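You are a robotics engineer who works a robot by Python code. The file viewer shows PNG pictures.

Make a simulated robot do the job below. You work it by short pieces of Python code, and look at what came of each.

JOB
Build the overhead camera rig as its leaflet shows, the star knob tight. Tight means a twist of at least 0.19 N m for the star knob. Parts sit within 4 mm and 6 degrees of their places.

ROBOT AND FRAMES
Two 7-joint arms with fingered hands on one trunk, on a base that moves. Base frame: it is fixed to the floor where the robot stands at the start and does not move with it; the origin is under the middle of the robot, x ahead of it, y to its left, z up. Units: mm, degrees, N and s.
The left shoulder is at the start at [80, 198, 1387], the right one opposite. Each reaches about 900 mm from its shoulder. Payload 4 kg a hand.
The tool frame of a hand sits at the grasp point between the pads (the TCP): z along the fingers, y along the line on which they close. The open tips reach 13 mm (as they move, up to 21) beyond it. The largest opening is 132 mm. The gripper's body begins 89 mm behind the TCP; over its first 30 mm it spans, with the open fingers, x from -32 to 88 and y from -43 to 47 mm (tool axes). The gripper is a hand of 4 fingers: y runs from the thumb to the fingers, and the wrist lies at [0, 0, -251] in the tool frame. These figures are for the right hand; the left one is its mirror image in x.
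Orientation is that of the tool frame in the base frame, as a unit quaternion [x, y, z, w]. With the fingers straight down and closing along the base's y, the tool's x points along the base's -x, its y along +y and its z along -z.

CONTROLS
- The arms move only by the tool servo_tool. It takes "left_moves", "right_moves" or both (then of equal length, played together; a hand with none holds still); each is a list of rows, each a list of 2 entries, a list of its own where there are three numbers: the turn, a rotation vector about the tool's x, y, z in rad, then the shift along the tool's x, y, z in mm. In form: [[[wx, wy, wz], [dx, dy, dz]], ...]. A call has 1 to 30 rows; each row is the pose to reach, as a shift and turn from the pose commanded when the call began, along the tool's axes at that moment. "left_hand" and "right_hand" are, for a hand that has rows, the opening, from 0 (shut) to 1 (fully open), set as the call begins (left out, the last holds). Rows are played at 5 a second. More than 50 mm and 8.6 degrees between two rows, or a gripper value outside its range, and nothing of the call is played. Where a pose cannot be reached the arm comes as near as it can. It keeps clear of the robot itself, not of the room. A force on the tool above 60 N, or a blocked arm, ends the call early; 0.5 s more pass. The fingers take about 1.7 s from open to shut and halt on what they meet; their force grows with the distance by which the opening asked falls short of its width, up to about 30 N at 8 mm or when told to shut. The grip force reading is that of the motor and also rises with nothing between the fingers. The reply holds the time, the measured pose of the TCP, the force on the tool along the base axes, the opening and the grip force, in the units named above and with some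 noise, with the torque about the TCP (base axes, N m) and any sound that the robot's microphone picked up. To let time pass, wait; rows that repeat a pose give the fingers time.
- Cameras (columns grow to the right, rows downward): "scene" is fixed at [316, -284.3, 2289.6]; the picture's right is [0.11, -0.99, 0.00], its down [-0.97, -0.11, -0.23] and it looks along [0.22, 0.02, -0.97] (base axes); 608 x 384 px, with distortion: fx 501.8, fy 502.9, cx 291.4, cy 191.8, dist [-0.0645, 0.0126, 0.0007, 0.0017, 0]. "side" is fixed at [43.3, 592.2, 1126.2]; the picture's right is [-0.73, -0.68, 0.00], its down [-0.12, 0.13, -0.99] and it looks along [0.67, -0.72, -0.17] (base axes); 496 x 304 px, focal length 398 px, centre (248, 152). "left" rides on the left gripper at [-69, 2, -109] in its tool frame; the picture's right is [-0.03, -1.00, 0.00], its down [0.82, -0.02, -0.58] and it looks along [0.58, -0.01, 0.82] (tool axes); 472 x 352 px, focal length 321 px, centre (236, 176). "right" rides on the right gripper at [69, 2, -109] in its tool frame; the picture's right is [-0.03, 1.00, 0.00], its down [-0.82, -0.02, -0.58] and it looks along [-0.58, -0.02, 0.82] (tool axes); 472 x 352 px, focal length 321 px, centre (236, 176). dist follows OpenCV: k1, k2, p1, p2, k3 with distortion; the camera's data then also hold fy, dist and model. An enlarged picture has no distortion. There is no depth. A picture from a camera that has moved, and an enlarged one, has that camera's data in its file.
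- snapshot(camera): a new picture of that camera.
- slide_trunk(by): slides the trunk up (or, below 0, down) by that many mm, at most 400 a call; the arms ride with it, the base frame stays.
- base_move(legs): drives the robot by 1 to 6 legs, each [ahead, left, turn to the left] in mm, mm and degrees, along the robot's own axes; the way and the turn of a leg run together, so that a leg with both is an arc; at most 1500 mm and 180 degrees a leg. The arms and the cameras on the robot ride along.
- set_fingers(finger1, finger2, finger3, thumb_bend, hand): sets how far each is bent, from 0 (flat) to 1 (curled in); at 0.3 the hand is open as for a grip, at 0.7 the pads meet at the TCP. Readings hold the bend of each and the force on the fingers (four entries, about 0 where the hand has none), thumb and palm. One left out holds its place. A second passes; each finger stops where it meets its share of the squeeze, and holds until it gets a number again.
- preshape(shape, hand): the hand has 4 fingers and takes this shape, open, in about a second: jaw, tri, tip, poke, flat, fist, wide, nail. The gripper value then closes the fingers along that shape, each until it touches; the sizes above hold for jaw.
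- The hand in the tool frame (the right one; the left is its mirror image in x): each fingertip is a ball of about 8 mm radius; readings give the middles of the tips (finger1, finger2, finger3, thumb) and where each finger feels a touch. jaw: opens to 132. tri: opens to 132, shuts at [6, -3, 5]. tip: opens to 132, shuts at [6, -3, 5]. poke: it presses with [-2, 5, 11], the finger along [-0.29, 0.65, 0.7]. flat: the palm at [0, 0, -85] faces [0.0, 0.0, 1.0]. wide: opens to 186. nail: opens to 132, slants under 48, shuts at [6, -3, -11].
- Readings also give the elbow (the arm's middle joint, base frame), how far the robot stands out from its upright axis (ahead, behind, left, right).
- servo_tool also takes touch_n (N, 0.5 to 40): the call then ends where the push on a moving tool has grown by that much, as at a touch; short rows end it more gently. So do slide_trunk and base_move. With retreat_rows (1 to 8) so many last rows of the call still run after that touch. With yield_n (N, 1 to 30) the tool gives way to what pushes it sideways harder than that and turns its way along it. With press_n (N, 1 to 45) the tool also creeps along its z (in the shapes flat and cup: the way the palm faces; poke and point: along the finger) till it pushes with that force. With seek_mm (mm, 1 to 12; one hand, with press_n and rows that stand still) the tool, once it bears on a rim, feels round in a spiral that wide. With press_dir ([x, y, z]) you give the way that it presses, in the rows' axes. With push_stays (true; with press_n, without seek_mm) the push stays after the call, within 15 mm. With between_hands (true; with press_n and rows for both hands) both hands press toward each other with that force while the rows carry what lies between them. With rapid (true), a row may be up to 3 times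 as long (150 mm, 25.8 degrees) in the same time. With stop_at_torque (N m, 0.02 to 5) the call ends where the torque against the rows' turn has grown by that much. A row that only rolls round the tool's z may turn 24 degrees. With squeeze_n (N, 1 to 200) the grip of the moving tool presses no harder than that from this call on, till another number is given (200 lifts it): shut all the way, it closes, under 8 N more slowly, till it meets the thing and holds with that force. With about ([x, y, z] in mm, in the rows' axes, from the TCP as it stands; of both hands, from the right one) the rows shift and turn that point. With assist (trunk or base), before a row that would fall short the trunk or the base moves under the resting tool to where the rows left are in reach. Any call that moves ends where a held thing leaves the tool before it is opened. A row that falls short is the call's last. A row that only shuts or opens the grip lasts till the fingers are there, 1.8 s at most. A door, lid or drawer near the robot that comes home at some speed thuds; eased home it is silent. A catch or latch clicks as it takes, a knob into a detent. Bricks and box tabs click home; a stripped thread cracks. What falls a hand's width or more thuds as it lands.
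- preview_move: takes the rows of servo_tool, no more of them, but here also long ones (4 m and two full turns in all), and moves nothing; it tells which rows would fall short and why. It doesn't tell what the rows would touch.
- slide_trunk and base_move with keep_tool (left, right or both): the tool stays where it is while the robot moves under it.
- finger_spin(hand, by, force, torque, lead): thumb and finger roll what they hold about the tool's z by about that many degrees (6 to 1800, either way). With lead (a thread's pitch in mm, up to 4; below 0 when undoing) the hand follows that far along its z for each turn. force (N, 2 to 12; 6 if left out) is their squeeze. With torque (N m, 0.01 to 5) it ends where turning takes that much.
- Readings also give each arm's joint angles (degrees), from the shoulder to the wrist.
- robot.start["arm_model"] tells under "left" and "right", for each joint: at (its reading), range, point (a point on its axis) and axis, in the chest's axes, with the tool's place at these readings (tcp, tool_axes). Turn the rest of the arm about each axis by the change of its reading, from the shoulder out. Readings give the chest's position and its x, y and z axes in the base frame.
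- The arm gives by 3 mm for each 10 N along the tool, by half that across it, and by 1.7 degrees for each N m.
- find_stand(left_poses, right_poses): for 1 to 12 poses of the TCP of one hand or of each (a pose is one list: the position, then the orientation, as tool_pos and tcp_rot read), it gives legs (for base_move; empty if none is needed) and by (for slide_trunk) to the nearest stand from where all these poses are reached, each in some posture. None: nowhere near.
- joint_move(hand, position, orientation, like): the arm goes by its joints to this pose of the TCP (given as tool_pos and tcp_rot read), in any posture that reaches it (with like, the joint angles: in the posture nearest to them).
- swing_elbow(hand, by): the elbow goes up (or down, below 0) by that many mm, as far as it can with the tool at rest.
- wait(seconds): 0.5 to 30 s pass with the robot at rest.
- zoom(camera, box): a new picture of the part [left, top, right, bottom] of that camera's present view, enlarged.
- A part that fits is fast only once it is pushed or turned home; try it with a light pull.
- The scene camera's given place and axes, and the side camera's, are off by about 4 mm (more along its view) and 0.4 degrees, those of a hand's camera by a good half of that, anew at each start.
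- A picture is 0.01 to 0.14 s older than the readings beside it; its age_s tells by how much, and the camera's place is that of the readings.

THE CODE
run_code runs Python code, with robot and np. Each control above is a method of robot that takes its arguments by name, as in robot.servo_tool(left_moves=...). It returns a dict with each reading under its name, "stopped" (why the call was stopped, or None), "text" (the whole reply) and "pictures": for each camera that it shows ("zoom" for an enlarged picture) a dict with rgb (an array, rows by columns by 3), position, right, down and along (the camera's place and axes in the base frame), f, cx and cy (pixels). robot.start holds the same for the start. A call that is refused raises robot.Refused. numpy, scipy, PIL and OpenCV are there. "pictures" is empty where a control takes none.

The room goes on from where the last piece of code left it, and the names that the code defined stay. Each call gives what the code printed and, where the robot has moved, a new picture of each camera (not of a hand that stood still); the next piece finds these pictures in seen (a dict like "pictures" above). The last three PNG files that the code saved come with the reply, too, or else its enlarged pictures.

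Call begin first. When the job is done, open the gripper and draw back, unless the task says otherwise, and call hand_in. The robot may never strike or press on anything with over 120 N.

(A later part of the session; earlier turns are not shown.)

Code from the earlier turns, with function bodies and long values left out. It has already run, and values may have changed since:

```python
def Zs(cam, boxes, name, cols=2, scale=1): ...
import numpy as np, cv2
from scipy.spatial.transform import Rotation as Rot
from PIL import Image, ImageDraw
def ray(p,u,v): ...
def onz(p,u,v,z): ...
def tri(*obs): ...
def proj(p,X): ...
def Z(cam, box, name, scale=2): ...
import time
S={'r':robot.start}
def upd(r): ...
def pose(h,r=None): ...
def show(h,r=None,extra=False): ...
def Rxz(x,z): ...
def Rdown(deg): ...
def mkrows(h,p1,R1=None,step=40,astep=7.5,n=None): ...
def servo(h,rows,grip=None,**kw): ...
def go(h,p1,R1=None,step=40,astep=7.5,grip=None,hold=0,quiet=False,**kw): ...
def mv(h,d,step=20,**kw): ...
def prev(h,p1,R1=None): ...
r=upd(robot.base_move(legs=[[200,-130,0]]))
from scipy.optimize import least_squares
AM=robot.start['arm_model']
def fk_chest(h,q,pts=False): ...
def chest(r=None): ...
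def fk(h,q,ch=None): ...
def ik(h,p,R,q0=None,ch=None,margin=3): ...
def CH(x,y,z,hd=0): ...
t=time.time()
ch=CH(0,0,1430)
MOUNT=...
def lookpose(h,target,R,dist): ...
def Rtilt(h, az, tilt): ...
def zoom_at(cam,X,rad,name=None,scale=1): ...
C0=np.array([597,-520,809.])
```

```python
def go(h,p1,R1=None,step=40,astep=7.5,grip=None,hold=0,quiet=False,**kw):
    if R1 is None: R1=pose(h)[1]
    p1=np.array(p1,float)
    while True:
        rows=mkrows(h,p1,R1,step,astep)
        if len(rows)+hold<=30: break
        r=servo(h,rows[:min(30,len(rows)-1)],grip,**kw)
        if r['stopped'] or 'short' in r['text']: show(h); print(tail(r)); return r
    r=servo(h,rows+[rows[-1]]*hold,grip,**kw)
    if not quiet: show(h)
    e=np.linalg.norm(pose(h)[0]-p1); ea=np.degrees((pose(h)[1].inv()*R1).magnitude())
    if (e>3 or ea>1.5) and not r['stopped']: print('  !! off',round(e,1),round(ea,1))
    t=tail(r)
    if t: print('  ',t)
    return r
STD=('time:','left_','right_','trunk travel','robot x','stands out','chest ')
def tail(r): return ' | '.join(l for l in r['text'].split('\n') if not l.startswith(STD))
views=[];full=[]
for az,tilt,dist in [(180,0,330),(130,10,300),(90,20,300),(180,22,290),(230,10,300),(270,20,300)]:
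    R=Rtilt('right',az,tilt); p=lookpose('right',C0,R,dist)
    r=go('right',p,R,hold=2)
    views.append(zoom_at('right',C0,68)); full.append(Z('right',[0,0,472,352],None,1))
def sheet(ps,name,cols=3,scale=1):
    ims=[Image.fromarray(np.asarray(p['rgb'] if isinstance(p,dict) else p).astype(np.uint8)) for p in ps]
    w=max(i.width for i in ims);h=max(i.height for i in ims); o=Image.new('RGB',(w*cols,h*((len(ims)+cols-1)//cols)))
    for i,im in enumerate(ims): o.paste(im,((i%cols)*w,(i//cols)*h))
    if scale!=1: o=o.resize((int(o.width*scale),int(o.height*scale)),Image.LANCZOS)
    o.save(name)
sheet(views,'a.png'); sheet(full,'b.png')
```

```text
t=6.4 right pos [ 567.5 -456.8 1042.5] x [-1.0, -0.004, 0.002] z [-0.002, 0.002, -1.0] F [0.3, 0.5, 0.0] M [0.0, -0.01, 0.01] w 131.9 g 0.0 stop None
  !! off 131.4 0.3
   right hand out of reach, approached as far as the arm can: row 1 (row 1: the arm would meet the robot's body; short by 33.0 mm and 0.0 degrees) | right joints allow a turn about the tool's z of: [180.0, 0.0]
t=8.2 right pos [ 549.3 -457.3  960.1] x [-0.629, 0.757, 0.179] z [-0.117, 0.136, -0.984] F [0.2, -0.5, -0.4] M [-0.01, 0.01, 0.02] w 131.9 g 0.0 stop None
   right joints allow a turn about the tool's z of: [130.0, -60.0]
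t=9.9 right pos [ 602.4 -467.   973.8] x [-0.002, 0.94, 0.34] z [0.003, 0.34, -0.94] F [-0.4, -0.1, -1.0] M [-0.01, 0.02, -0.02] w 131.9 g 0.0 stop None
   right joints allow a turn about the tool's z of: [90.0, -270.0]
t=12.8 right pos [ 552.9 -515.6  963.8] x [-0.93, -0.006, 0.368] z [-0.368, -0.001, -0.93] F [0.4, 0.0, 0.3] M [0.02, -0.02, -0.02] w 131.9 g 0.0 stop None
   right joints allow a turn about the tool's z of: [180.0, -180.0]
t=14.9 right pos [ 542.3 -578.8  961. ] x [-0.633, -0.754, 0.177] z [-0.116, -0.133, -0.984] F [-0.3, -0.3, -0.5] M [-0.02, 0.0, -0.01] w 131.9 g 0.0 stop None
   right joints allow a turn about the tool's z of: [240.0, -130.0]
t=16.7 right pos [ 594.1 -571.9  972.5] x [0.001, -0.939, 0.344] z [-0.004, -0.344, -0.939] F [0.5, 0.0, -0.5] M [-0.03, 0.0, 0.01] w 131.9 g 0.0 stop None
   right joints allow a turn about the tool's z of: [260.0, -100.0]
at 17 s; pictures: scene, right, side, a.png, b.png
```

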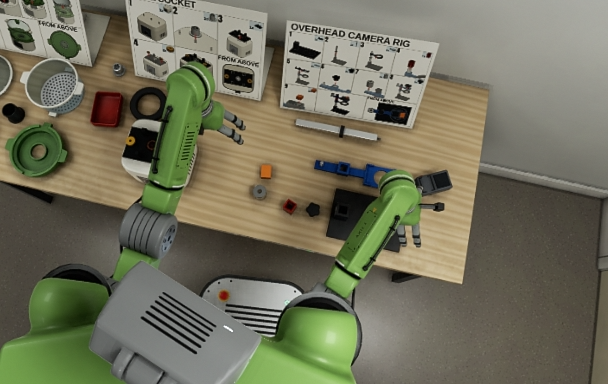

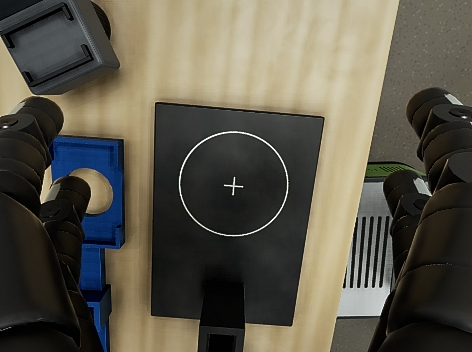

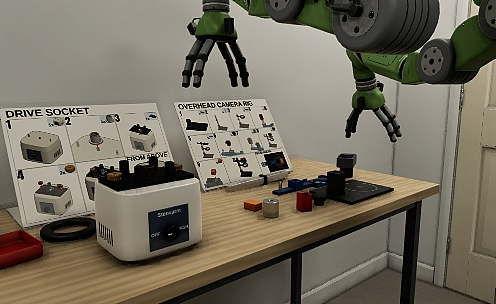

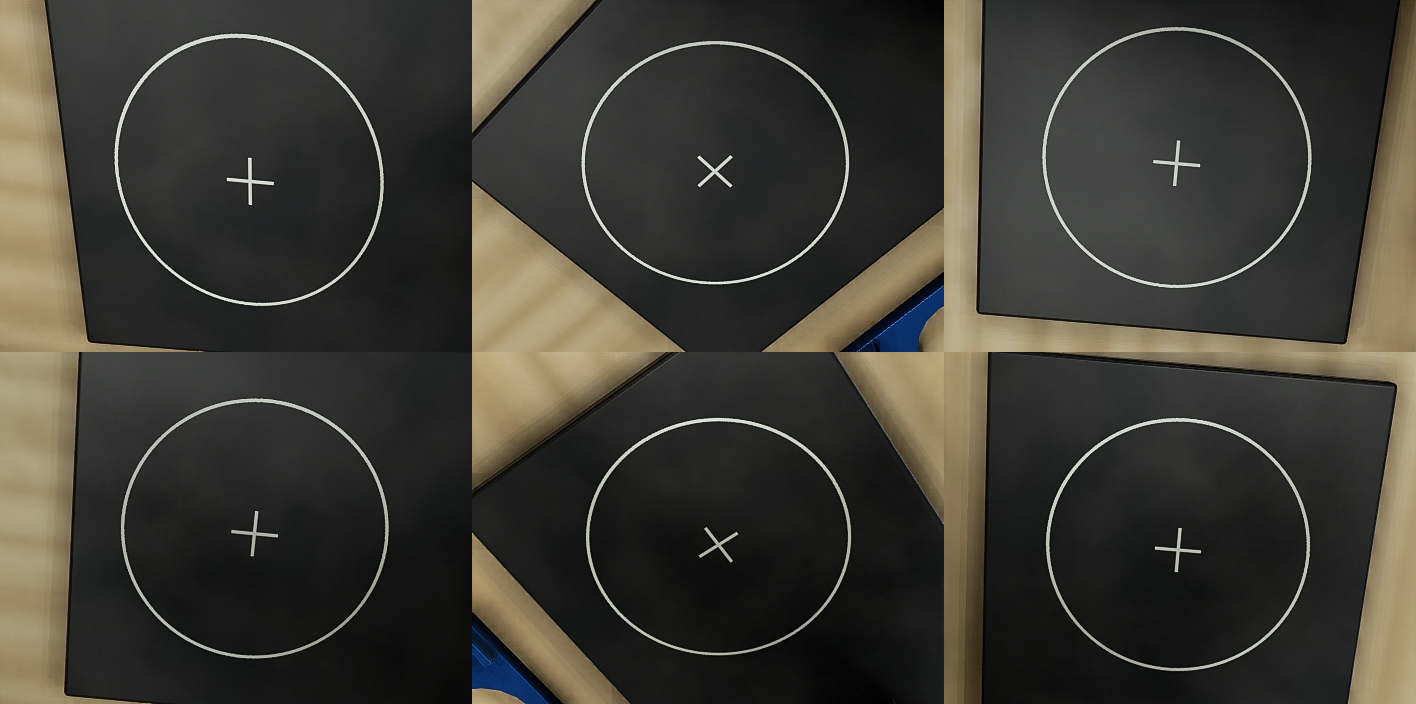

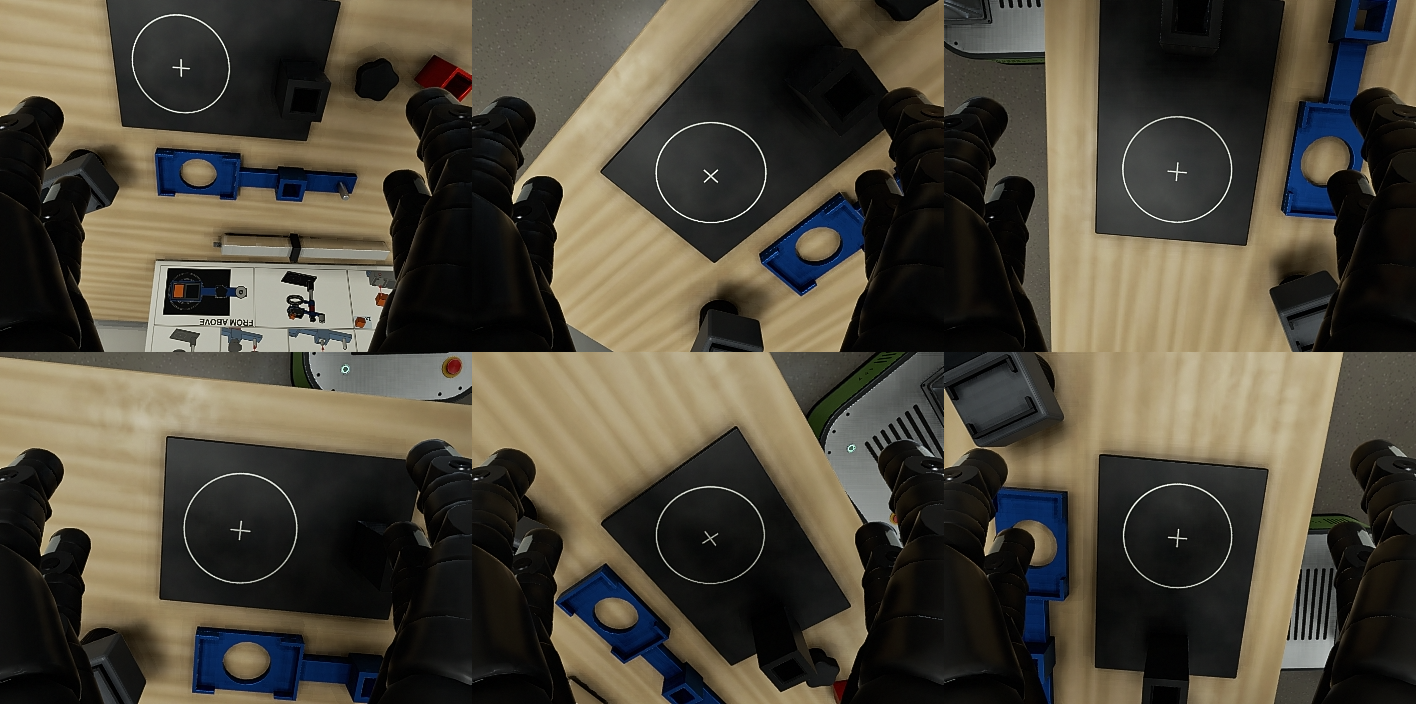

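```python
from scipy import ndimage as ndi
def circ_pts(p):
    im=p['rgb'].astype(float); m=(im.min(2)>120)&(im[...,0]-im[...,2]<28)
    lab,n=ndi.label(m,np.ones((3,3)))
    best=None;cross=None
    comps=[]
    for i in range(1,n+1):
        v,u=np.nonzero(lab==i)
        if len(u)>60: comps.append((u,v))
    ring=max(comps,key=lambda c:np.ptp(c[0])*np.ptp(c[1]))
    cu,cv_=ring[0].mean(),ring[1].mean()
    cr=min([c for c in comps if c is not ring],key=lambda c:np.hypot(c[0].mean()-cu,c[1].mean()-cv_))
    return np.stack(ring,1)+.5,np.stack(cr,1)+.5
def corr(p,d):
    q=dict(p); C=np.stack([p['right'],p['down'],p['along']],1)
    U,_,Vt=np.linalg.svd(C);C=U@Vt
    q['position']=np.array(p['position'])+C@d[:3]
    C=C@Rot.from_rotvec(d[3:6]).as_matrix()
    q['right'],q['down'],q['along']=C.T
    return q
def onzN(p,uv,z):
    d=p['along'][None]+((uv[:,0]-p['cx'])/p['f'])[:,None]*p['right']+((uv[:,1]-p['cy'])/p['f'])[:,None]*p['down']
    return p['position']+d*((z-p['position'][2])/d[:,2])[:,None]
CP=[circ_pts(v) for v in views]
def res(x,verbose=False):
    out=[]
    for k,(v,(ring,cr)) in enumerate(zip(views,CP)):
        q=corr(v,x[:6]); P=onzN(q,ring,x[8])[:,:2]
        a=np.arctan2(*(P-x[6:8]).T[::-1]); rr=np.linalg.norm(P-x[6:8],axis=1)-x[9]
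        A=np.stack([np.ones_like(a),np.cos(a),np.sin(a),np.cos(2*a),np.sin(2*a)],1)
        c=np.linalg.lstsq(A,rr,rcond=None)[0]
        out+=list(c/np.array([.1,.4,.4,.08,.08]))
        if verbose: print(k,c,onzN(q,cr,x[8]).mean(0))
    return np.r_[out,x[:3]/2.5,x[3:6]/np.radians(.25)]
x0=np.r_[np.zeros(6),597,-520,809,50]
res(x0,True)
s=least_squares(res,x0,x_scale=np.r_[1,1,1,.003,.003,.003,1,1,1,1]); print(s.x[:3],np.degrees(s.x[3:6]),s.x[6:]); res(s.x,True)
cov=np.linalg.inv(s.jac.T@s.jac); sd=np.sqrt(np.diag(cov)); print(sd[:3],np.degrees(sd[3:6]),sd[6:])
CAL={'right':s.x[:6].copy(),'left':np.zeros(6),'scene':np.zeros(6),'side':np.zeros(6)}
```

```text
0 [ 0.73  2.25  5.15 -0.08  0.11] [ 598.99 -514.83  809.  ]
1 [ 0.81  0.83  3.21 -0.04  0.01] [ 597.69 -516.76  809.  ]
2 [ 0.94 -1.26  4.84 -0.12 -0.05] [ 595.61 -515.18  809.  ]
3 [ 0.7   2.41  7.16 -0.22  0.18] [ 599.25 -512.9   809.  ]
4 [ 0.79  2.    8.57 -0.33  0.19] [ 598.88 -511.53  809.  ]
5 [ 0.53  1.15  8.84 -0.41  0.11] [ 598.08 -511.35  809.  ]
[ 0.55 -0.79 -0.18] [0.06 0.04 0.02] [ 596.83 -513.19  812.81   50.26]
0 [-0.01  0.05 -0.05  0.02  0.01] [ 596.62 -513.22  812.81]
1 [-0.18 -0.28 -0.78  0.02 -0.  ] [ 596.41 -513.94  812.81]
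2 [ 0.11 -0.2   0.18 -0.01 -0.  ] [ 596.5  -513.03  812.81]
3 [ 0.01  0.49  1.12 -0.    0.02] [ 597.16 -512.14  812.81]
4 [ 0.12 -0.51 -0.14  0.01  0.01] [ 596.21 -513.42  812.81]
5 [-0.04  0.44 -0.3  -0.02  0.  ] [ 597.21 -513.67  812.81]
[0.86 0.82 1.19] [0.14 0.16 0.16] [0.2  0.2  1.66 0.22]
at 17 s; pictures: none, as the robot has not moved
```

```python
ps=[robot.zoom(camera='right',box=[100,100,300,250]) for _ in range(6)]
print([k for k in ps[0].keys()])
for r in ps: p=r['pictures']['zoom']; print(p['position'],np.round(p['along'],4).tolist(),np.round(p['right'],4).tolist())
for _ in range(4):
    r=upd(robot.wait(seconds=0.5)); print(r['right_tool_pos'],r['right_tcp_rot'])
_Z=Z
def Z(cam,box,name,scale=2):
    return corr(_Z(cam,box,name,scale),CAL[cam])
SK=np.array([612,-393,878.])
R=Rtilt('right',270,32); p=lookpose('right',SK,R,230); print(p,ik('right',p,R))
go('right',p,R,hold=3)
k1=zoom_at('right',SK,40,'a.png',2)
```

```text
['stopped', 'text', '2.35 times; it has an f, cx and cy of its own', 'pictures']
[ 592.2 -600.1 1098.1] [0.0116, 0.2636, -0.9646] [-0.9997, 0.0242, -0.0055]
[ 592.2 -600.1 1098.1] [0.0116, 0.2636, -0.9646] [-0.9997, 0.0242, -0.0055]
[ 592.2 -600.1 1098.1] [0.0116, 0.2636, -0.9646] [-0.9997, 0.0242, -0.0055]
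[ 592.2 -600.1 1098.1] [0.0116, 0.2636, -0.9646] [-0.9997, 0.0242, -0.0055]
[ 592.2 -600.1 1098.1] [0.0116, 0.2636, -0.9646] [-0.9997, 0.0242, -0.0055]
[ 592.2 -600.1 1098.1] [0.0116, 0.2636, -0.9646] [-0.9997, 0.0242, -0.0055]
[594.1, -571.8, 972.6] [-0.696, 0.697, -0.121, -0.125]
[594.1, -571.8, 972.6] [-0.696, 0.697, -0.121, -0.125]
[594.1, -571.8, 972.6] [-0.696, 0.697, -0.121, -0.125]
[594.1, -571.8, 972.6] [-0.696, 0.697, -0.121, -0.125]
[ 609.42 -405.37  978.58] (array([ -9.03, -45.28,  91.05,  54.29, 100.46, 130.04, -44.59]), np.float64(0.0016813815745232597))
t=20.1 right pos [ 597.1 -537.1  973. ] x [-0.001, -0.924, 0.383] z [-0.0, -0.383, -0.924] F [-0.5, -0.4, 0.6] M [0.0, 0.01, 0.01] w 131.9 g 0.1 stop stopped in row 3 (right hand): the arm was blocked (arm near the robot's body); the commanded pose is now the measured one
   right joints allow a turn about the tool's z of: [270.0, -20.0] | stops so far: 1 | stopped in row 3 (right hand): the arm was blocked (arm near the robot's body); the commanded pose is now the measured one
at 20 s; pictures: scene, right, side, a.png
```

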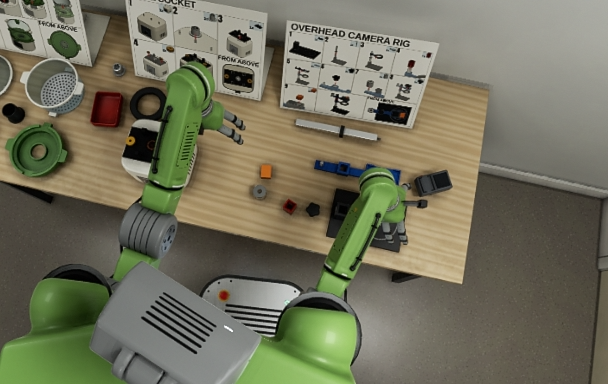

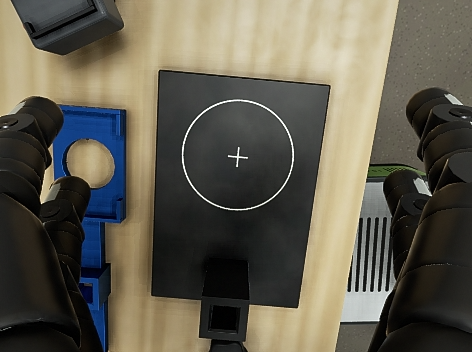

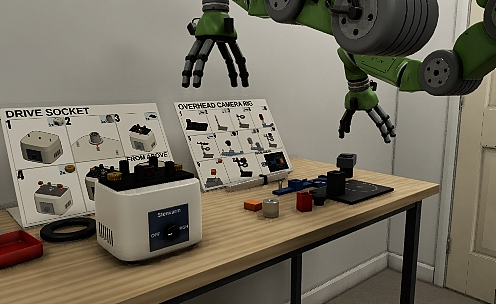

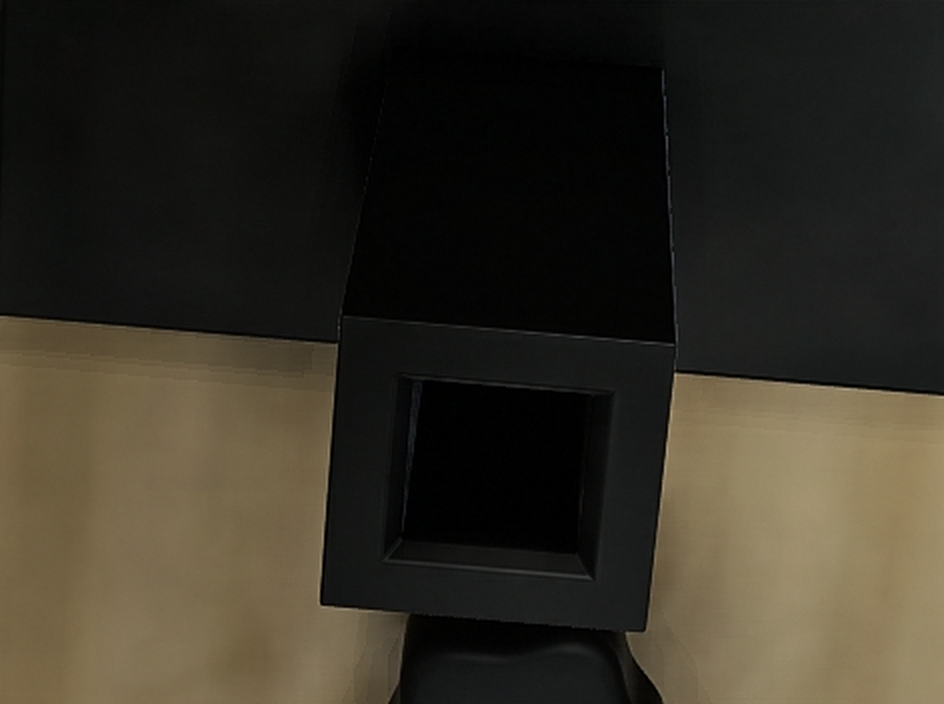

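```python
show('right',extra=True)
R=Rdown(200); p=np.array([620,-470,975.]); 
go('right',p,R,hold=3); show('right',extra=True)
k2=zoom_at('right',SK,40,'a.png',2)
R=Rtilt('right',180,12); p=lookpose('right',[860,-380,815],R,340); print(p,ik('right',p,R))
go('right',p,R,hold=3); show('right',extra=True)
c1=zoom_at('right',[860,-380,815],125,'b.png',3)
```

```text
t=20.1 right pos [ 597.1 -537.1  973. ] x [-0.001, -0.924, 0.383] z [-0.0, -0.383, -0.924] F [-0.5, -0.4, 0.6] M [0.0, 0.01, 0.01] w 131.9 g 0.1 stop stopped in row 3 (right hand): the arm was blocked (arm near the robot's body); the commanded pose is now the measured one
  joints [20.1, -38.9, 80.6, 66.2, 116.0, 122.9, -67.4] elbow [309.7, -336.8, 1148.6] tips [[17.9, 73.7, 4.7], [-18.7, 74.3, 5.3], [-17.3, -73.3, 4.7], [18.2, -72.9, 5.1]] ff [0.1, 0.1, 0.0, 0.1, 0.0, 0.0] base [198.4, -129.7, 0.1] chest [203.0, -131.4, 1379.9]
t=22.9 right pos [ 620.4 -469.7  976.3] x [-0.939, -0.343, -0.004] z [0.004, 0.003, -1.0] F [-0.6, 0.3, -0.3] M [0.0, 0.02, 0.0] w 131.9 g 0.1 stop None
   right joints allow a turn about the tool's z of: [200.0, -170.0] | stops so far: 1
t=22.9 right pos [ 620.4 -469.7  976.3] x [-0.939, -0.343, -0.004] z [0.004, 0.003, -1.0] F [-0.6, 0.3, -0.3] M [0.0, 0.02, 0.0] w 131.9 g 0.1 stop None
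  joints [23.3, -25.7, 71.5, 68.4, 117.7, 150.8, -15.4] elbow [347.7, -354.9, 1137.1] tips [[17.9, 73.7, 4.7], [-18.7, 74.3, 5.3], [-17.3, -73.3, 4.7], [18.2, -72.9, 5.1]] ff [0.0, 0.0, 0.0, 0.0, 0.0, 0.0] base [198.4, -129.7, 0.1] chest [202.4, -129.4, 1379.4]
[ 770.52 -375.23 1006.31] (array([  5.44,  25.  ,  45.74,  34.61, 107.3 , 161.  ,  12.83]), np.float64(0.0039447216382991895))
t=24.7 right pos [ 767.8 -376.  1004.9] x [-0.978, 0.004, 0.211] z [-0.211, -0.004, -0.978] F [-0.1, 0.7, -0.4] M [0.0, -0.03, 0.0] w 131.9 g 0.1 stop None
  !! off 3.2 0.4
   right joints allow a turn about the tool's z of: [160.0, -200.0] | stops so far: 1
t=24.7 right pos [ 767.8 -376.  1004.9] x [-0.978, 0.004, 0.211] z [-0.211, -0.004, -0.978] F [-0.1, 0.7, -0.4] M [0.0, -0.03, 0.0] w 131.9 g 0.1 stop None
  joints [5.3, 22.2, 50.4, 29.1, 116.5, 150.4, 22.5] elbow [513.6, -347.5, 1224.6] tips [[17.9, 73.7, 4.7], [-18.7, 74.3, 5.3], [-17.3, -73.3, 4.7], [18.2, -72.9, 5.1]] ff [0.0, 0.0, 0.0, 0.0, 0.0, 0.0] base [198.4, -129.7, 0.1] chest [202.3, -129.8, 1395.9]
at 25 s; pictures: scene, right, side, a.png, b.png
```

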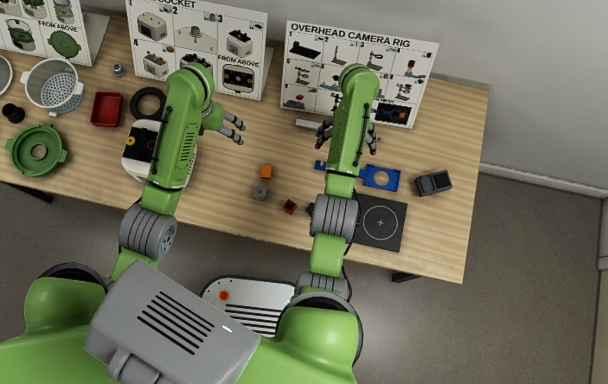

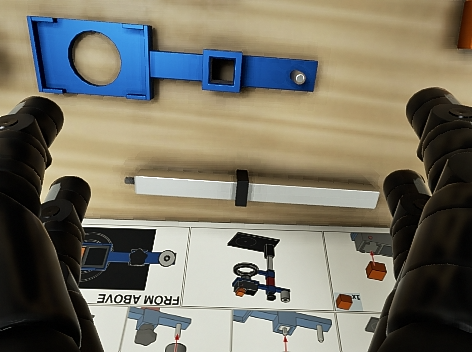

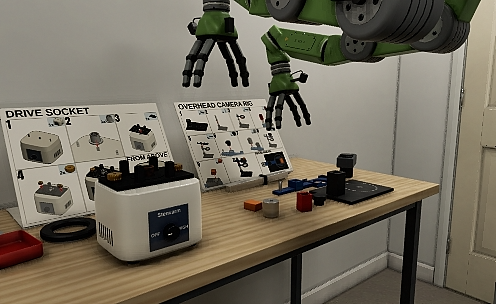

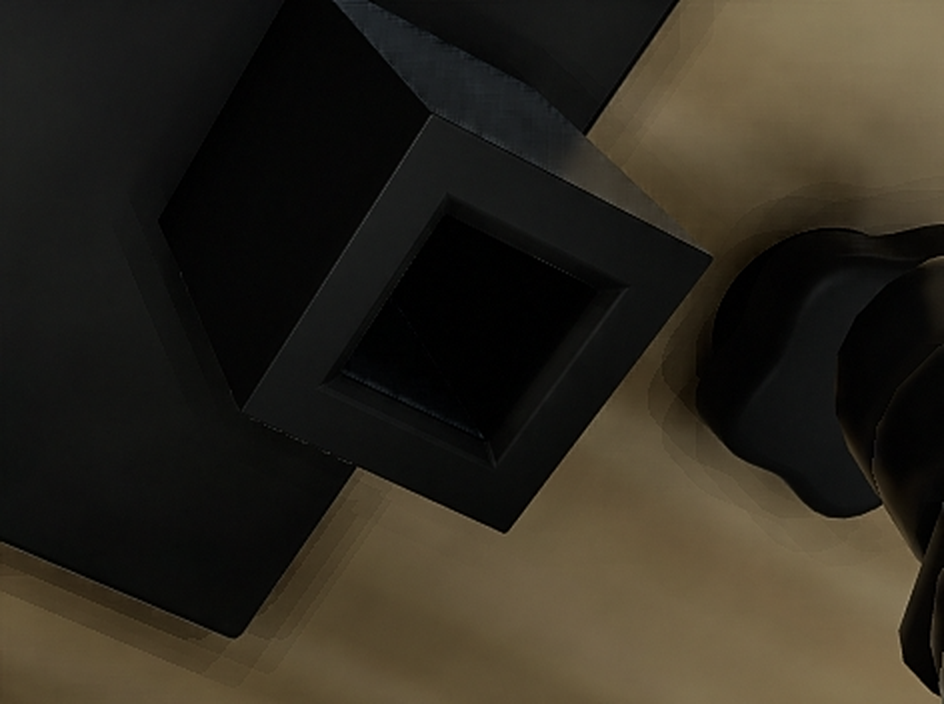

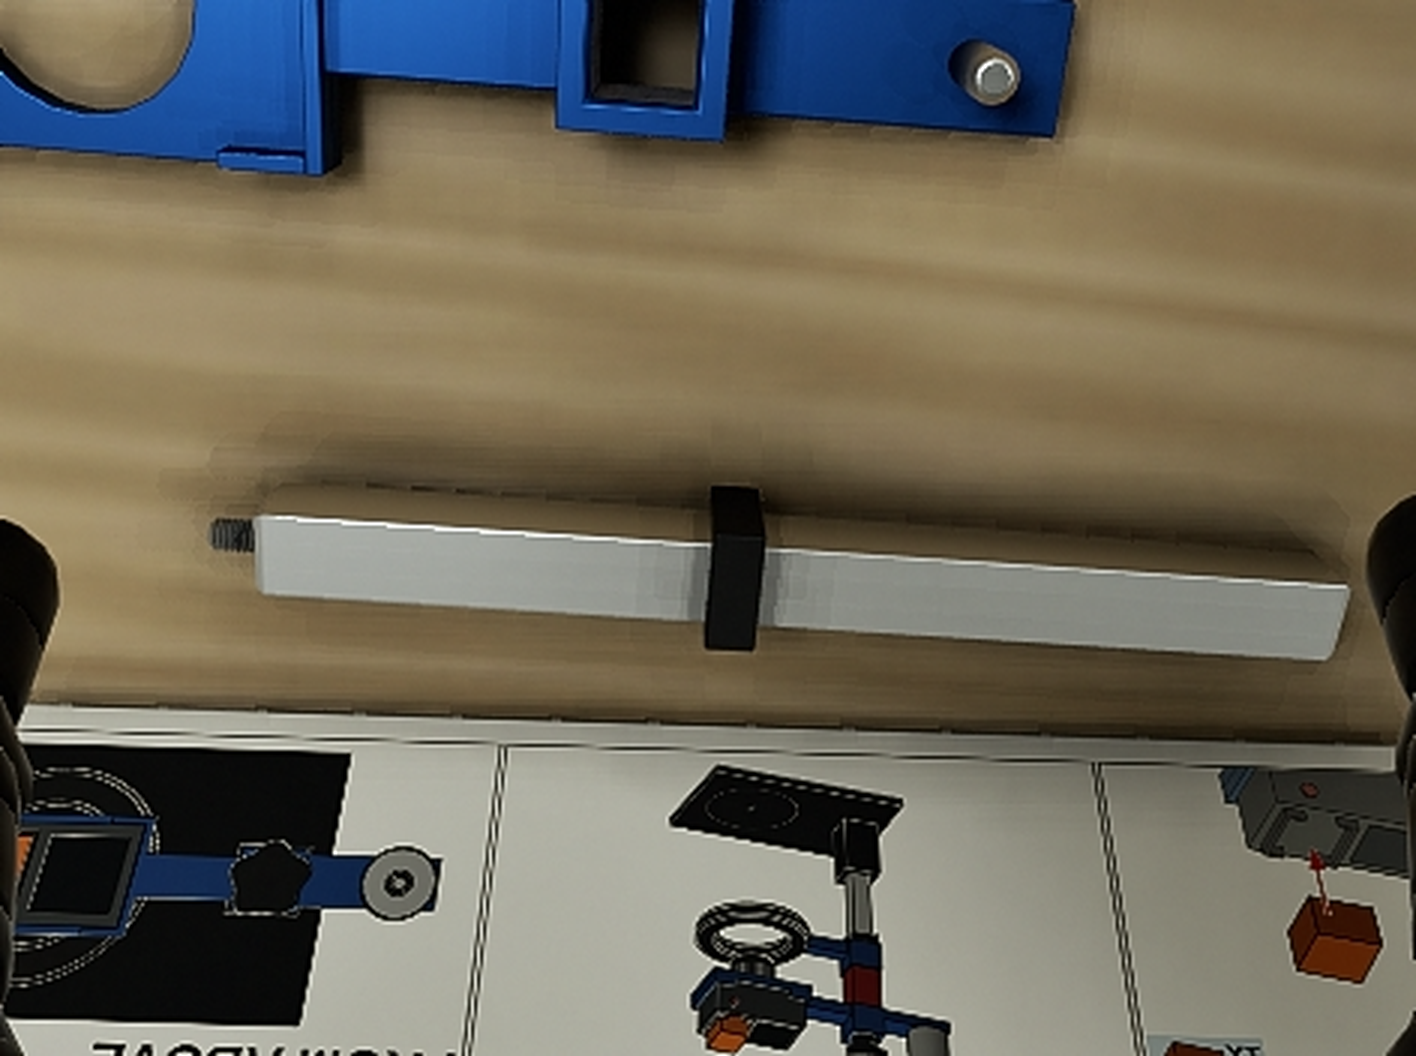

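```python
o=[tri((k1,343,316),(k2,242,411)),tri((k1,675,345),(k2,432,113)),tri((k1,645,631),(k2,507,533))[0:0] or tri((k1,645,631),(k2,712,257)),tri((k1,321,604),(k2,507,533))]
for x in o: print(x)
P=np.array([x[0] for x in o]); print(P.mean(0),[np.linalg.norm(P[i]-P[(i+1)%4]).round(2) for i in range(4)])
print('mouth',[tri((k1,a,b),(k2,c,d))[0] for a,b,c,d in [(398,374,322,385),(615,392,447,195),(594,579,628,285),(384,561,494,465)]])
print('hole',[tri((k1,a,b),(k2,c,d))[0] for a,b,c,d in [(577,554,598,290),(402,539,487,437)]])
b1=Z('right',[20,0,180,120],'a.png',2)
b2=Z('right',[180,10,340,130],'b.png',2)
l1=Z('right',[80,220,260,352],None,2); l2=Z('right',[215,220,395,352],None,2)
sheet([l1['rgb'][::-1,::-1],l2['rgb'][::-1,::-1]],'c.png',2,0.85)
```

```text
(array([ 624.8 , -415.52,  880.59]), array([0.03, 0.03]))
(array([ 588.01, -411.48,  880.82]), array([0.08, 0.08]))
(array([ 592.01, -375.13,  881.24]), array([0.07, 0.07]))
(array([ 629.12, -378.54,  880.41]), array([0.06, 0.06]))
[ 608.48 -395.17  880.77] [np.float64(37.01), np.float64(36.57), np.float64(37.27), np.float64(37.24)]
mouth [array([ 618.95, -408.4 ,  880.88]), array([ 594.9 , -406.13,  881.6 ]), array([ 597.68, -382.02,  881.18]), array([ 621.42, -385.07,  881.53])]
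hole [array([ 599.6 , -383.98,  879.51]), array([ 619.37, -386.45,  879.48])]
at 25 s; pictures: a.png, b.png, c.png
```

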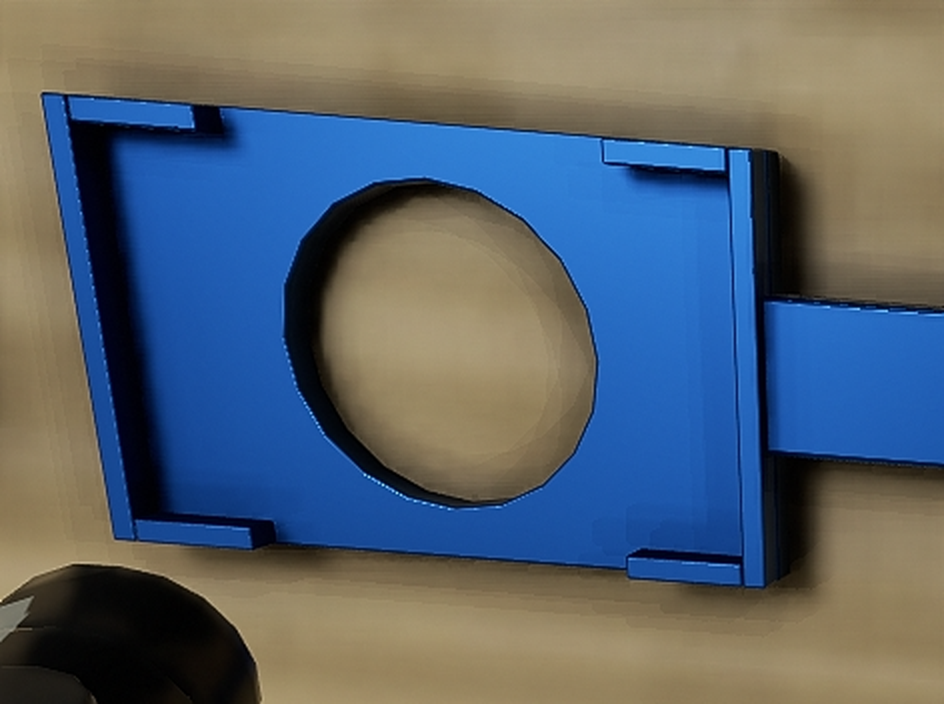

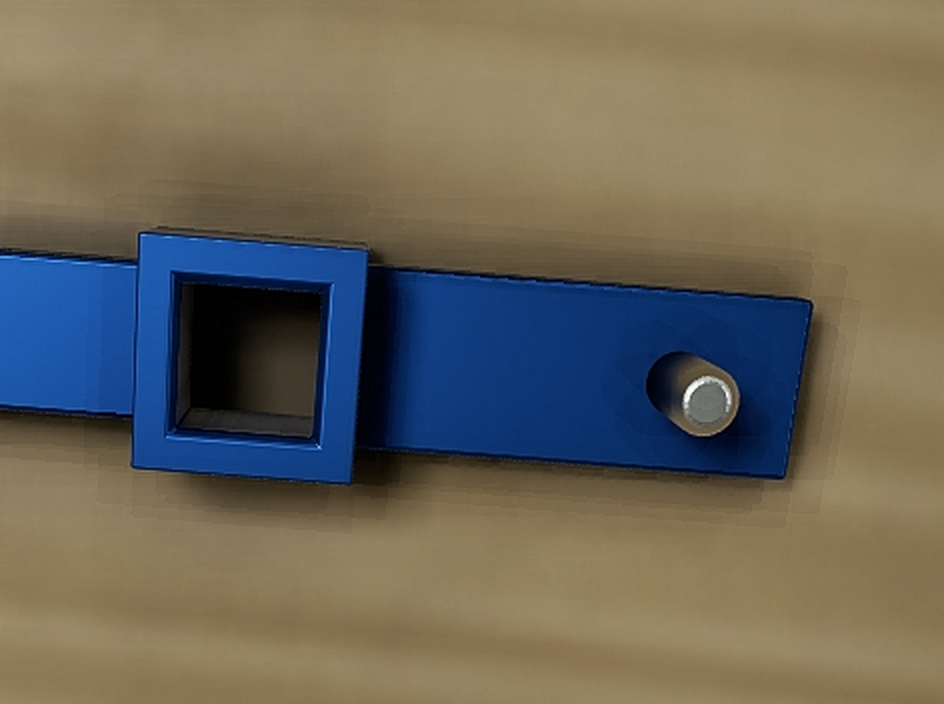

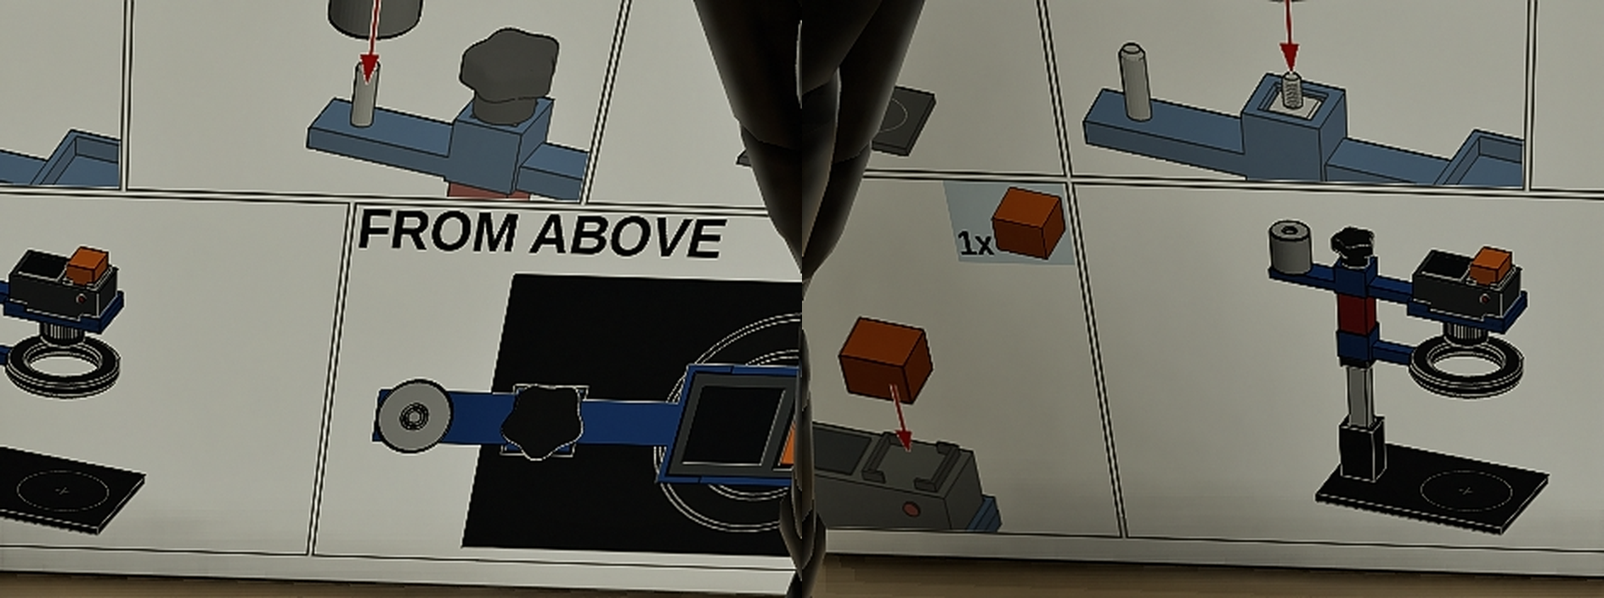

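```python
R=Rtilt('right',235,5); p=lookpose('right',[850,-380,815],R,300); print(p,ik('right',p,R))
go('right',p,R,hold=3); show('right',extra=True)
c2=zoom_at('right',[865,-380,815],125,'a.png',3)
b3=zoom_at('right',[750,-450,815],115,'b.png',3)
# plate yaw from the calibration views
for v,(ring,cr) in zip(views,CP):
    q=corr(v,CAL['right']); P=onzN(q,cr,812.8)[:,:2]; P-=P.mean(0); z=(P[:,0]+1j*P[:,1]); print(np.degrees(np.angle((z**4).sum()))/4)
```

```text
[ 794.   -453.06  959.44] (array([ 11.92,  21.69,  45.29,  30.14, 132.71, 122.99, -20.01]), np.float64(0.0012129079472226187))
t=27.7 right pos [ 796.3 -452.   959.9] x [-0.57, -0.817, 0.087] z [-0.048, -0.072, -0.996] F [-0.6, -0.5, -0.5] M [0.02, -0.03, -0.02] w 131.9 g 0.0 stop None
   right joints allow a turn about the tool's z of: [200.0, -160.0] | stops so far: 1
t=27.7 right pos [ 796.3 -452.   959.9] x [-0.57, -0.817, 0.087] z [-0.048, -0.072, -0.996] F [-0.6, -0.5, -0.5] M [0.02, -0.03, -0.02] w 131.9 g 0.0 stop None
  joints [11.7, 20.9, 45.7, 31.6, 132.0, 124.0, -20.6] elbow [504.0, -370.6, 1205.9] tips [[17.9, 73.7, 4.7], [-18.7, 74.3, 5.3], [-17.3, -73.3, 4.7], [18.2, -72.9, 5.1]] ff [0.1, 0.1, 0.0, 0.0, 0.1, 0.1] base [198.4, -129.7, 0.1] chest [201.7, -131.3, 1397.0]
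-6.331134834518247
-6.363940011357877
-6.468192545444469
-6.3629730801297315
-6.44413799578347
-6.13864600485304
at 28 s; pictures: scene, right, side, a.png, b.png
```

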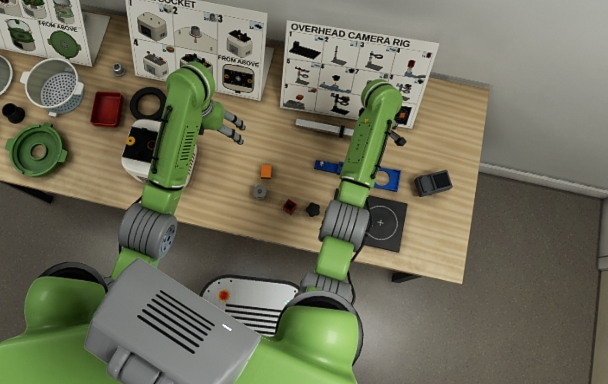

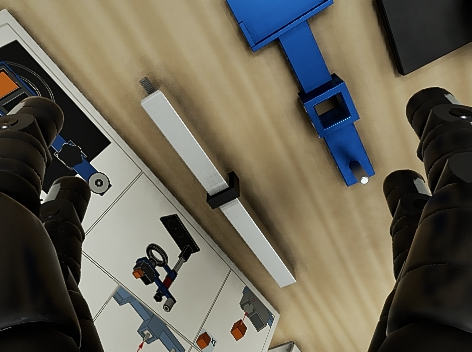

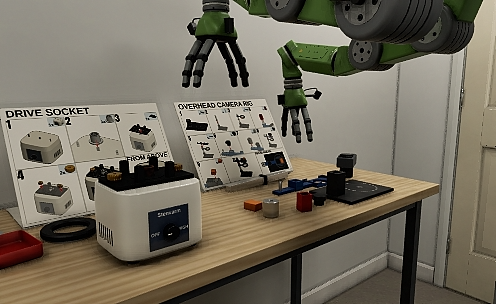

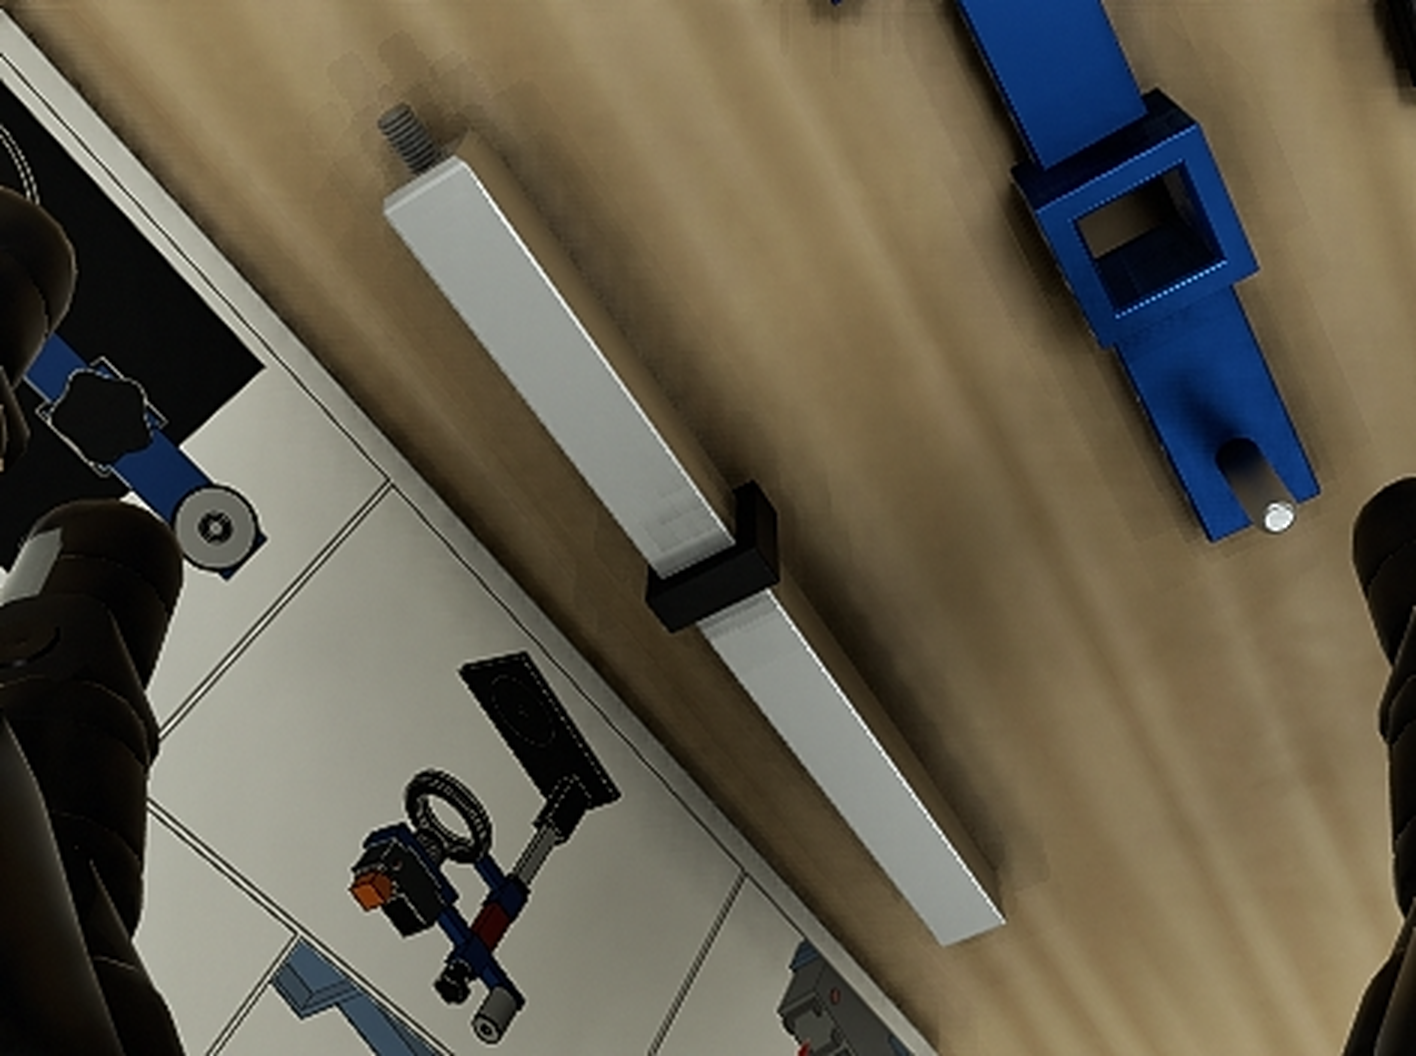

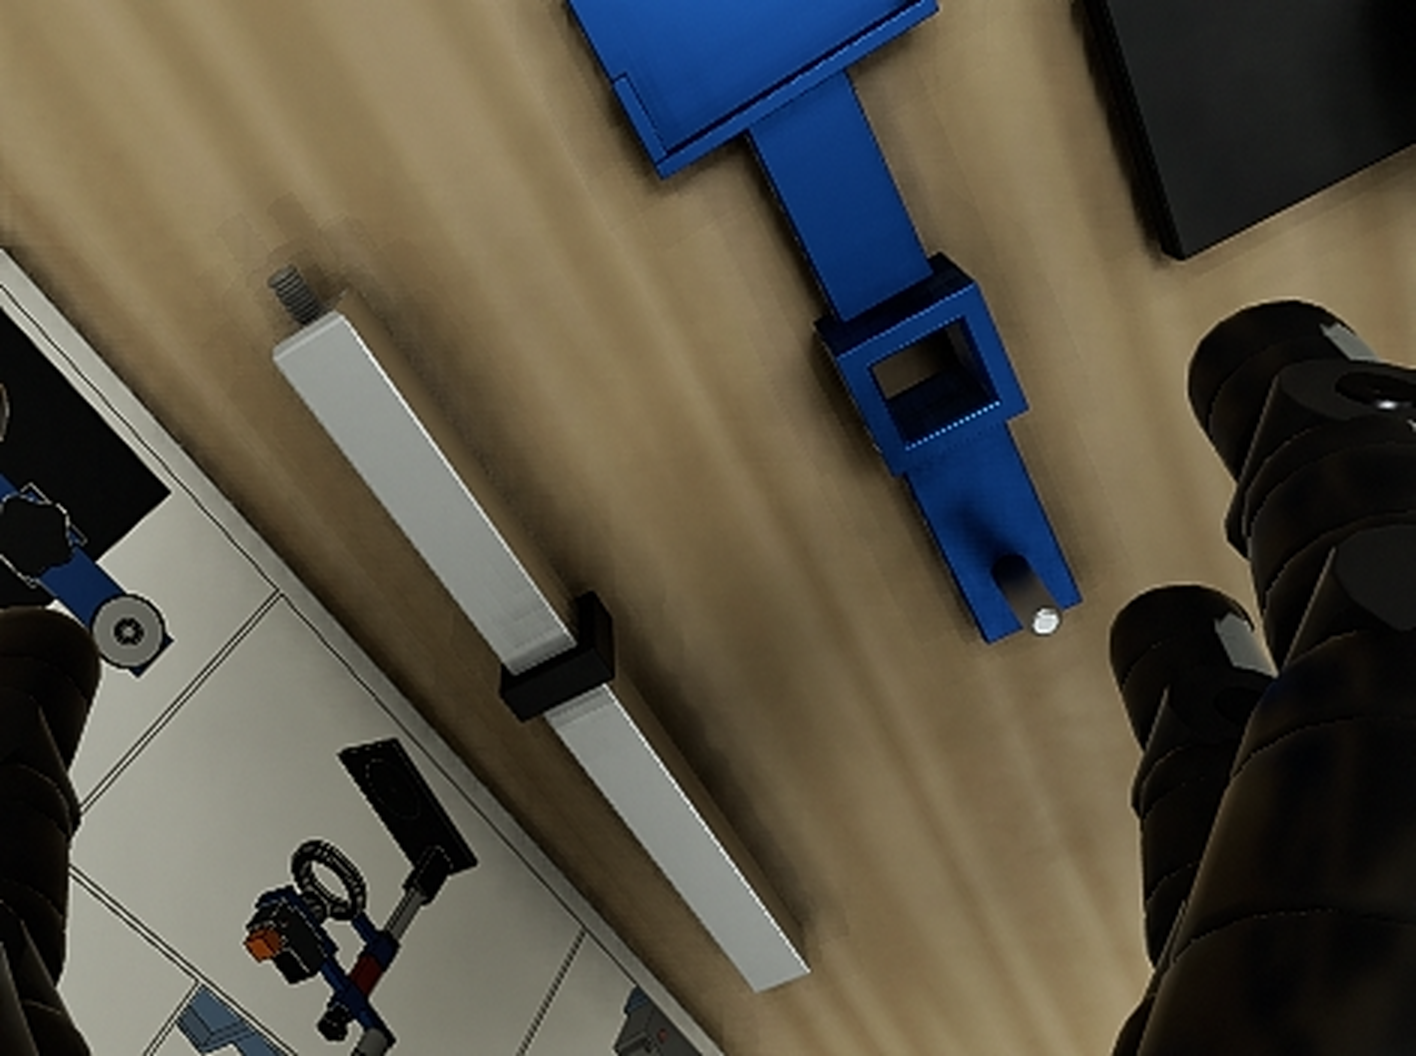

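```python
def T(name,*o): x,e=tri(*o); print(name,x,e.max().round(2)); return x
A1=T('top near',(c1,262,516),(c2,467,165)); A2=T('top far',(c1,262,594),(c2,386,213))
B1=T('bot near',(c1,1347,586),(c2,1004,922)); B2=T('bot far',(c1,1326,659),(c2,945,945))
K1=T('collar near,-y',(c1,710,535),(c2,752,545)); K2=T('collar near,+y',(c1,764,537),(c2,779,581)); K3=T('collar far +y',(c1,754,650),(c2,672,632)); K4=T('collar far -y',(c1,705,648),(c2,645,598))
T('stud tip',(c1,211,535),(c2,391,112))
T('leaf',(c1,502,746),(c2,389,484)); T('leaf',(c1,1096,763),(c2,746,873)); T('leaf',(c1,399,883),(c2,214,527)); T('leaf',(c1,671,822),(c2,460,668)); T('leaf',(c1,1310,790),(c2,835,996))
ax=(A1+A2-B1-B2); L=np.linalg.norm(ax)/2; ax/=np.linalg.norm(ax); print('axis',np.round(ax,4).tolist(),L,'w',np.linalg.norm(A1-A2),np.linalg.norm(B1-B2))
print('collar from bottom',(K2-B1)@ax,(K1-B1)@ax)
S1=T('sleeve',(b2,139,233),(c2,1196,122)); S2=T('sleeve',(b2,368,250),(c2,1258,269)); S4=T('sleeve',(b2,132,467),(c2,1034,209));S3=T('sleeve',(b2,351,484),(c2,1100,347))
T('pin top',(b2,707,401),(c2,1278,516)); T('end',(b2,812,301),(c2,1320,493)); T('end',(b2,785,479),(c2,1211,542))
T('tray',(b1,763,587),(b3,664,178))
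```

```text
top near [ 845.72 -479.01  830.3 ] 0.62
top far [ 864.52 -481.52  831.45] 0.71
bot near [ 875.12 -227.98  818.61] 0.85
bot far [ 893.54 -230.93  819.92] 1.25
collar near,-y [ 852.55 -378.41  831.18] 0.69
collar near,+y [ 853.93 -366.25  829.79] 0.73
collar far +y [ 883.15 -368.96  828.98] 0.81
collar far -y [ 882.05 -380.43  829.38] 0.87
stud tip [ 853.6  -494.62  821.95] 0.71
leaf [ 917.69 -433.29  813.76] 0.64
leaf [ 926.76 -281.89  812.82] 0.93
leaf [ 936.2  -455.37  844.4 ] 0.65
leaf [ 931.36 -390.31  828.32] 0.84
leaf [ 933.59 -228.08  816.57] 1.04
axis [-0.1155, -0.9922, 0.0459] 252.76854711109647 w 19.003565384616948 18.69979355761112
collar from bottom 140.15805711771566 152.4439730766871
sleeve [ 729.47 -403.63  828.96] 0.44
sleeve [ 732.75 -369.99  828.82] 0.48
sleeve [ 762.77 -407.07  829.02] 0.65
sleeve [ 766.49 -373.35  828.18] 0.57
pin top [ 754.56 -320.45  836.83] 0.67
end [ 743.1  -299.42  808.81] 0.49
end [ 770.46 -301.9   808.57] 0.76
tray [ 772.79 -459.24  816.78] 0.62
at 28 s; pictures: none, as the robot has not moved
```

```python
YAW=-6.3
ex=np.array([np.cos(np.radians(YAW)),np.sin(np.radians(YAW)),0]); ey=np.array([-ex[1],ex[0],0]); ez=np.array([0,0,1.])
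SK=np.array([608.5,-395.2,880.8])
cb=(B1+B2)/2-np.array([0,0,9.8])
G=cb+ax*107; Rg=Rxz(ax,[0,0,-1]); 
zz=np.array([0,0,-1.]); zz-=ax*(zz@ax); Rg=Rxz(ax,zz); print(G,Rg.as_matrix())
for cx_,cz in [(200,1400),(200,1300),(260,1400),(260,1300)]:
    print('pick',cx_,cz,*ik('right',G,Rg,ch=CH(cx_,-130,cz)))
qp=ik('right',G,Rg,ch=CH(260,-130,1300))[0]
for name,zd in [('+x',ex),('+y',ey),('-y',-ey)]:
    for cx_,cy_,cz in [(200,-130,1400),(100,-130,1400),(0,-130,1400),(0,-130,1300),(-100,-130,1300),(0,0,1300)]:
        q,e=ik('right',SK+[0,0,70],Rxz(ez,zd),q0=qp,ch=CH(cx_,cy_,cz)); print(name,cx_,cy_,cz,q.round(0),round(e,1))
```

```text
[ 871.96 -335.63  814.38] [[-0.12 -0.99 -0.01]
 [-0.99  0.12 -0.05]
 [ 0.05 -0.   -1.  ]]
pick 200 1400 [ -0.19  59.92 -12.09  18.82 156.17  75.22 -13.15] 30.237075469758835
pick 200 1300 [ -0.22  55.39   5.03  19.39 148.25  96.22 -21.83] 0.014472926324566678
pick 260 1400 [ -0.26  37.5   12.64  22.99 151.73  87.55 -17.94] 0.006561369589578581
pick 260 1300 [ -0.25  23.25  37.44  30.23 141.17 111.44 -29.43] 0.0007546430817581871
+x 200 -130 1400 [ 27. -63.  54.  65. -45.  46. 105.] 0.0
+x 100 -130 1400 [ 13. -53.  71.  38. -22.  40.  89.] 0.0
+x 0 -130 1400 [  8. -30.  69.  18. -14.  38.  83.] 0.0
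+x 0 -130 1300 [  8. -30.  40.  79. 130.  -3. -38.] 0.0
+x -100 -130 1300 [  6.  -4.  23.  71. 130.   0. -40.] 0.0
+x 0 0 1300 [ 31. -30.  59.  53. 113. -30.  -9.] 0.0
+y 200 -130 1400 [ 48.  60. -23.   5. 161. 161.  51.] 29.8
+y 100 -130 1400 [ 42.  58. -12.   6. 161. 161.  58.] 95.6
+y 0 -130 1400 [ 36.  60. -12.  17. 161. 161.  69.] 163.0
+y 0 -130 1300 [ 35.  76. -17.   5. 161. 161.  68.] 144.7
+y -100 -130 1300 [ 31.  71. -12.  19. 161. 161.  81.] 207.5
+y 0 0 1300 [ 44.  74. -13.   5. 161. 161.  69.] 142.6
-y 200 -130 1400 [-27.   7.  44.   5.  41. 159. -30.] 0.0
-y 100 -130 1400 [-22.  48. -12.  19.  51. 143. -17.] 16.4
-y 0 -130 1400 [-19.  53. -12.  19.  58. 129. -13.] 72.5
-y 0 -130 1300 [-18.  59. -12.  19.  47. 140. -28.] 29.1
-y -100 -130 1300 [-16.  63. -12.  19.  56. 124. -21.] 94.0
-y 0 0 1300 [ -5.  58. -12.  19.  53. 123. -17.] 11.3
at 28 s; pictures: none, as the robot has not moved
```

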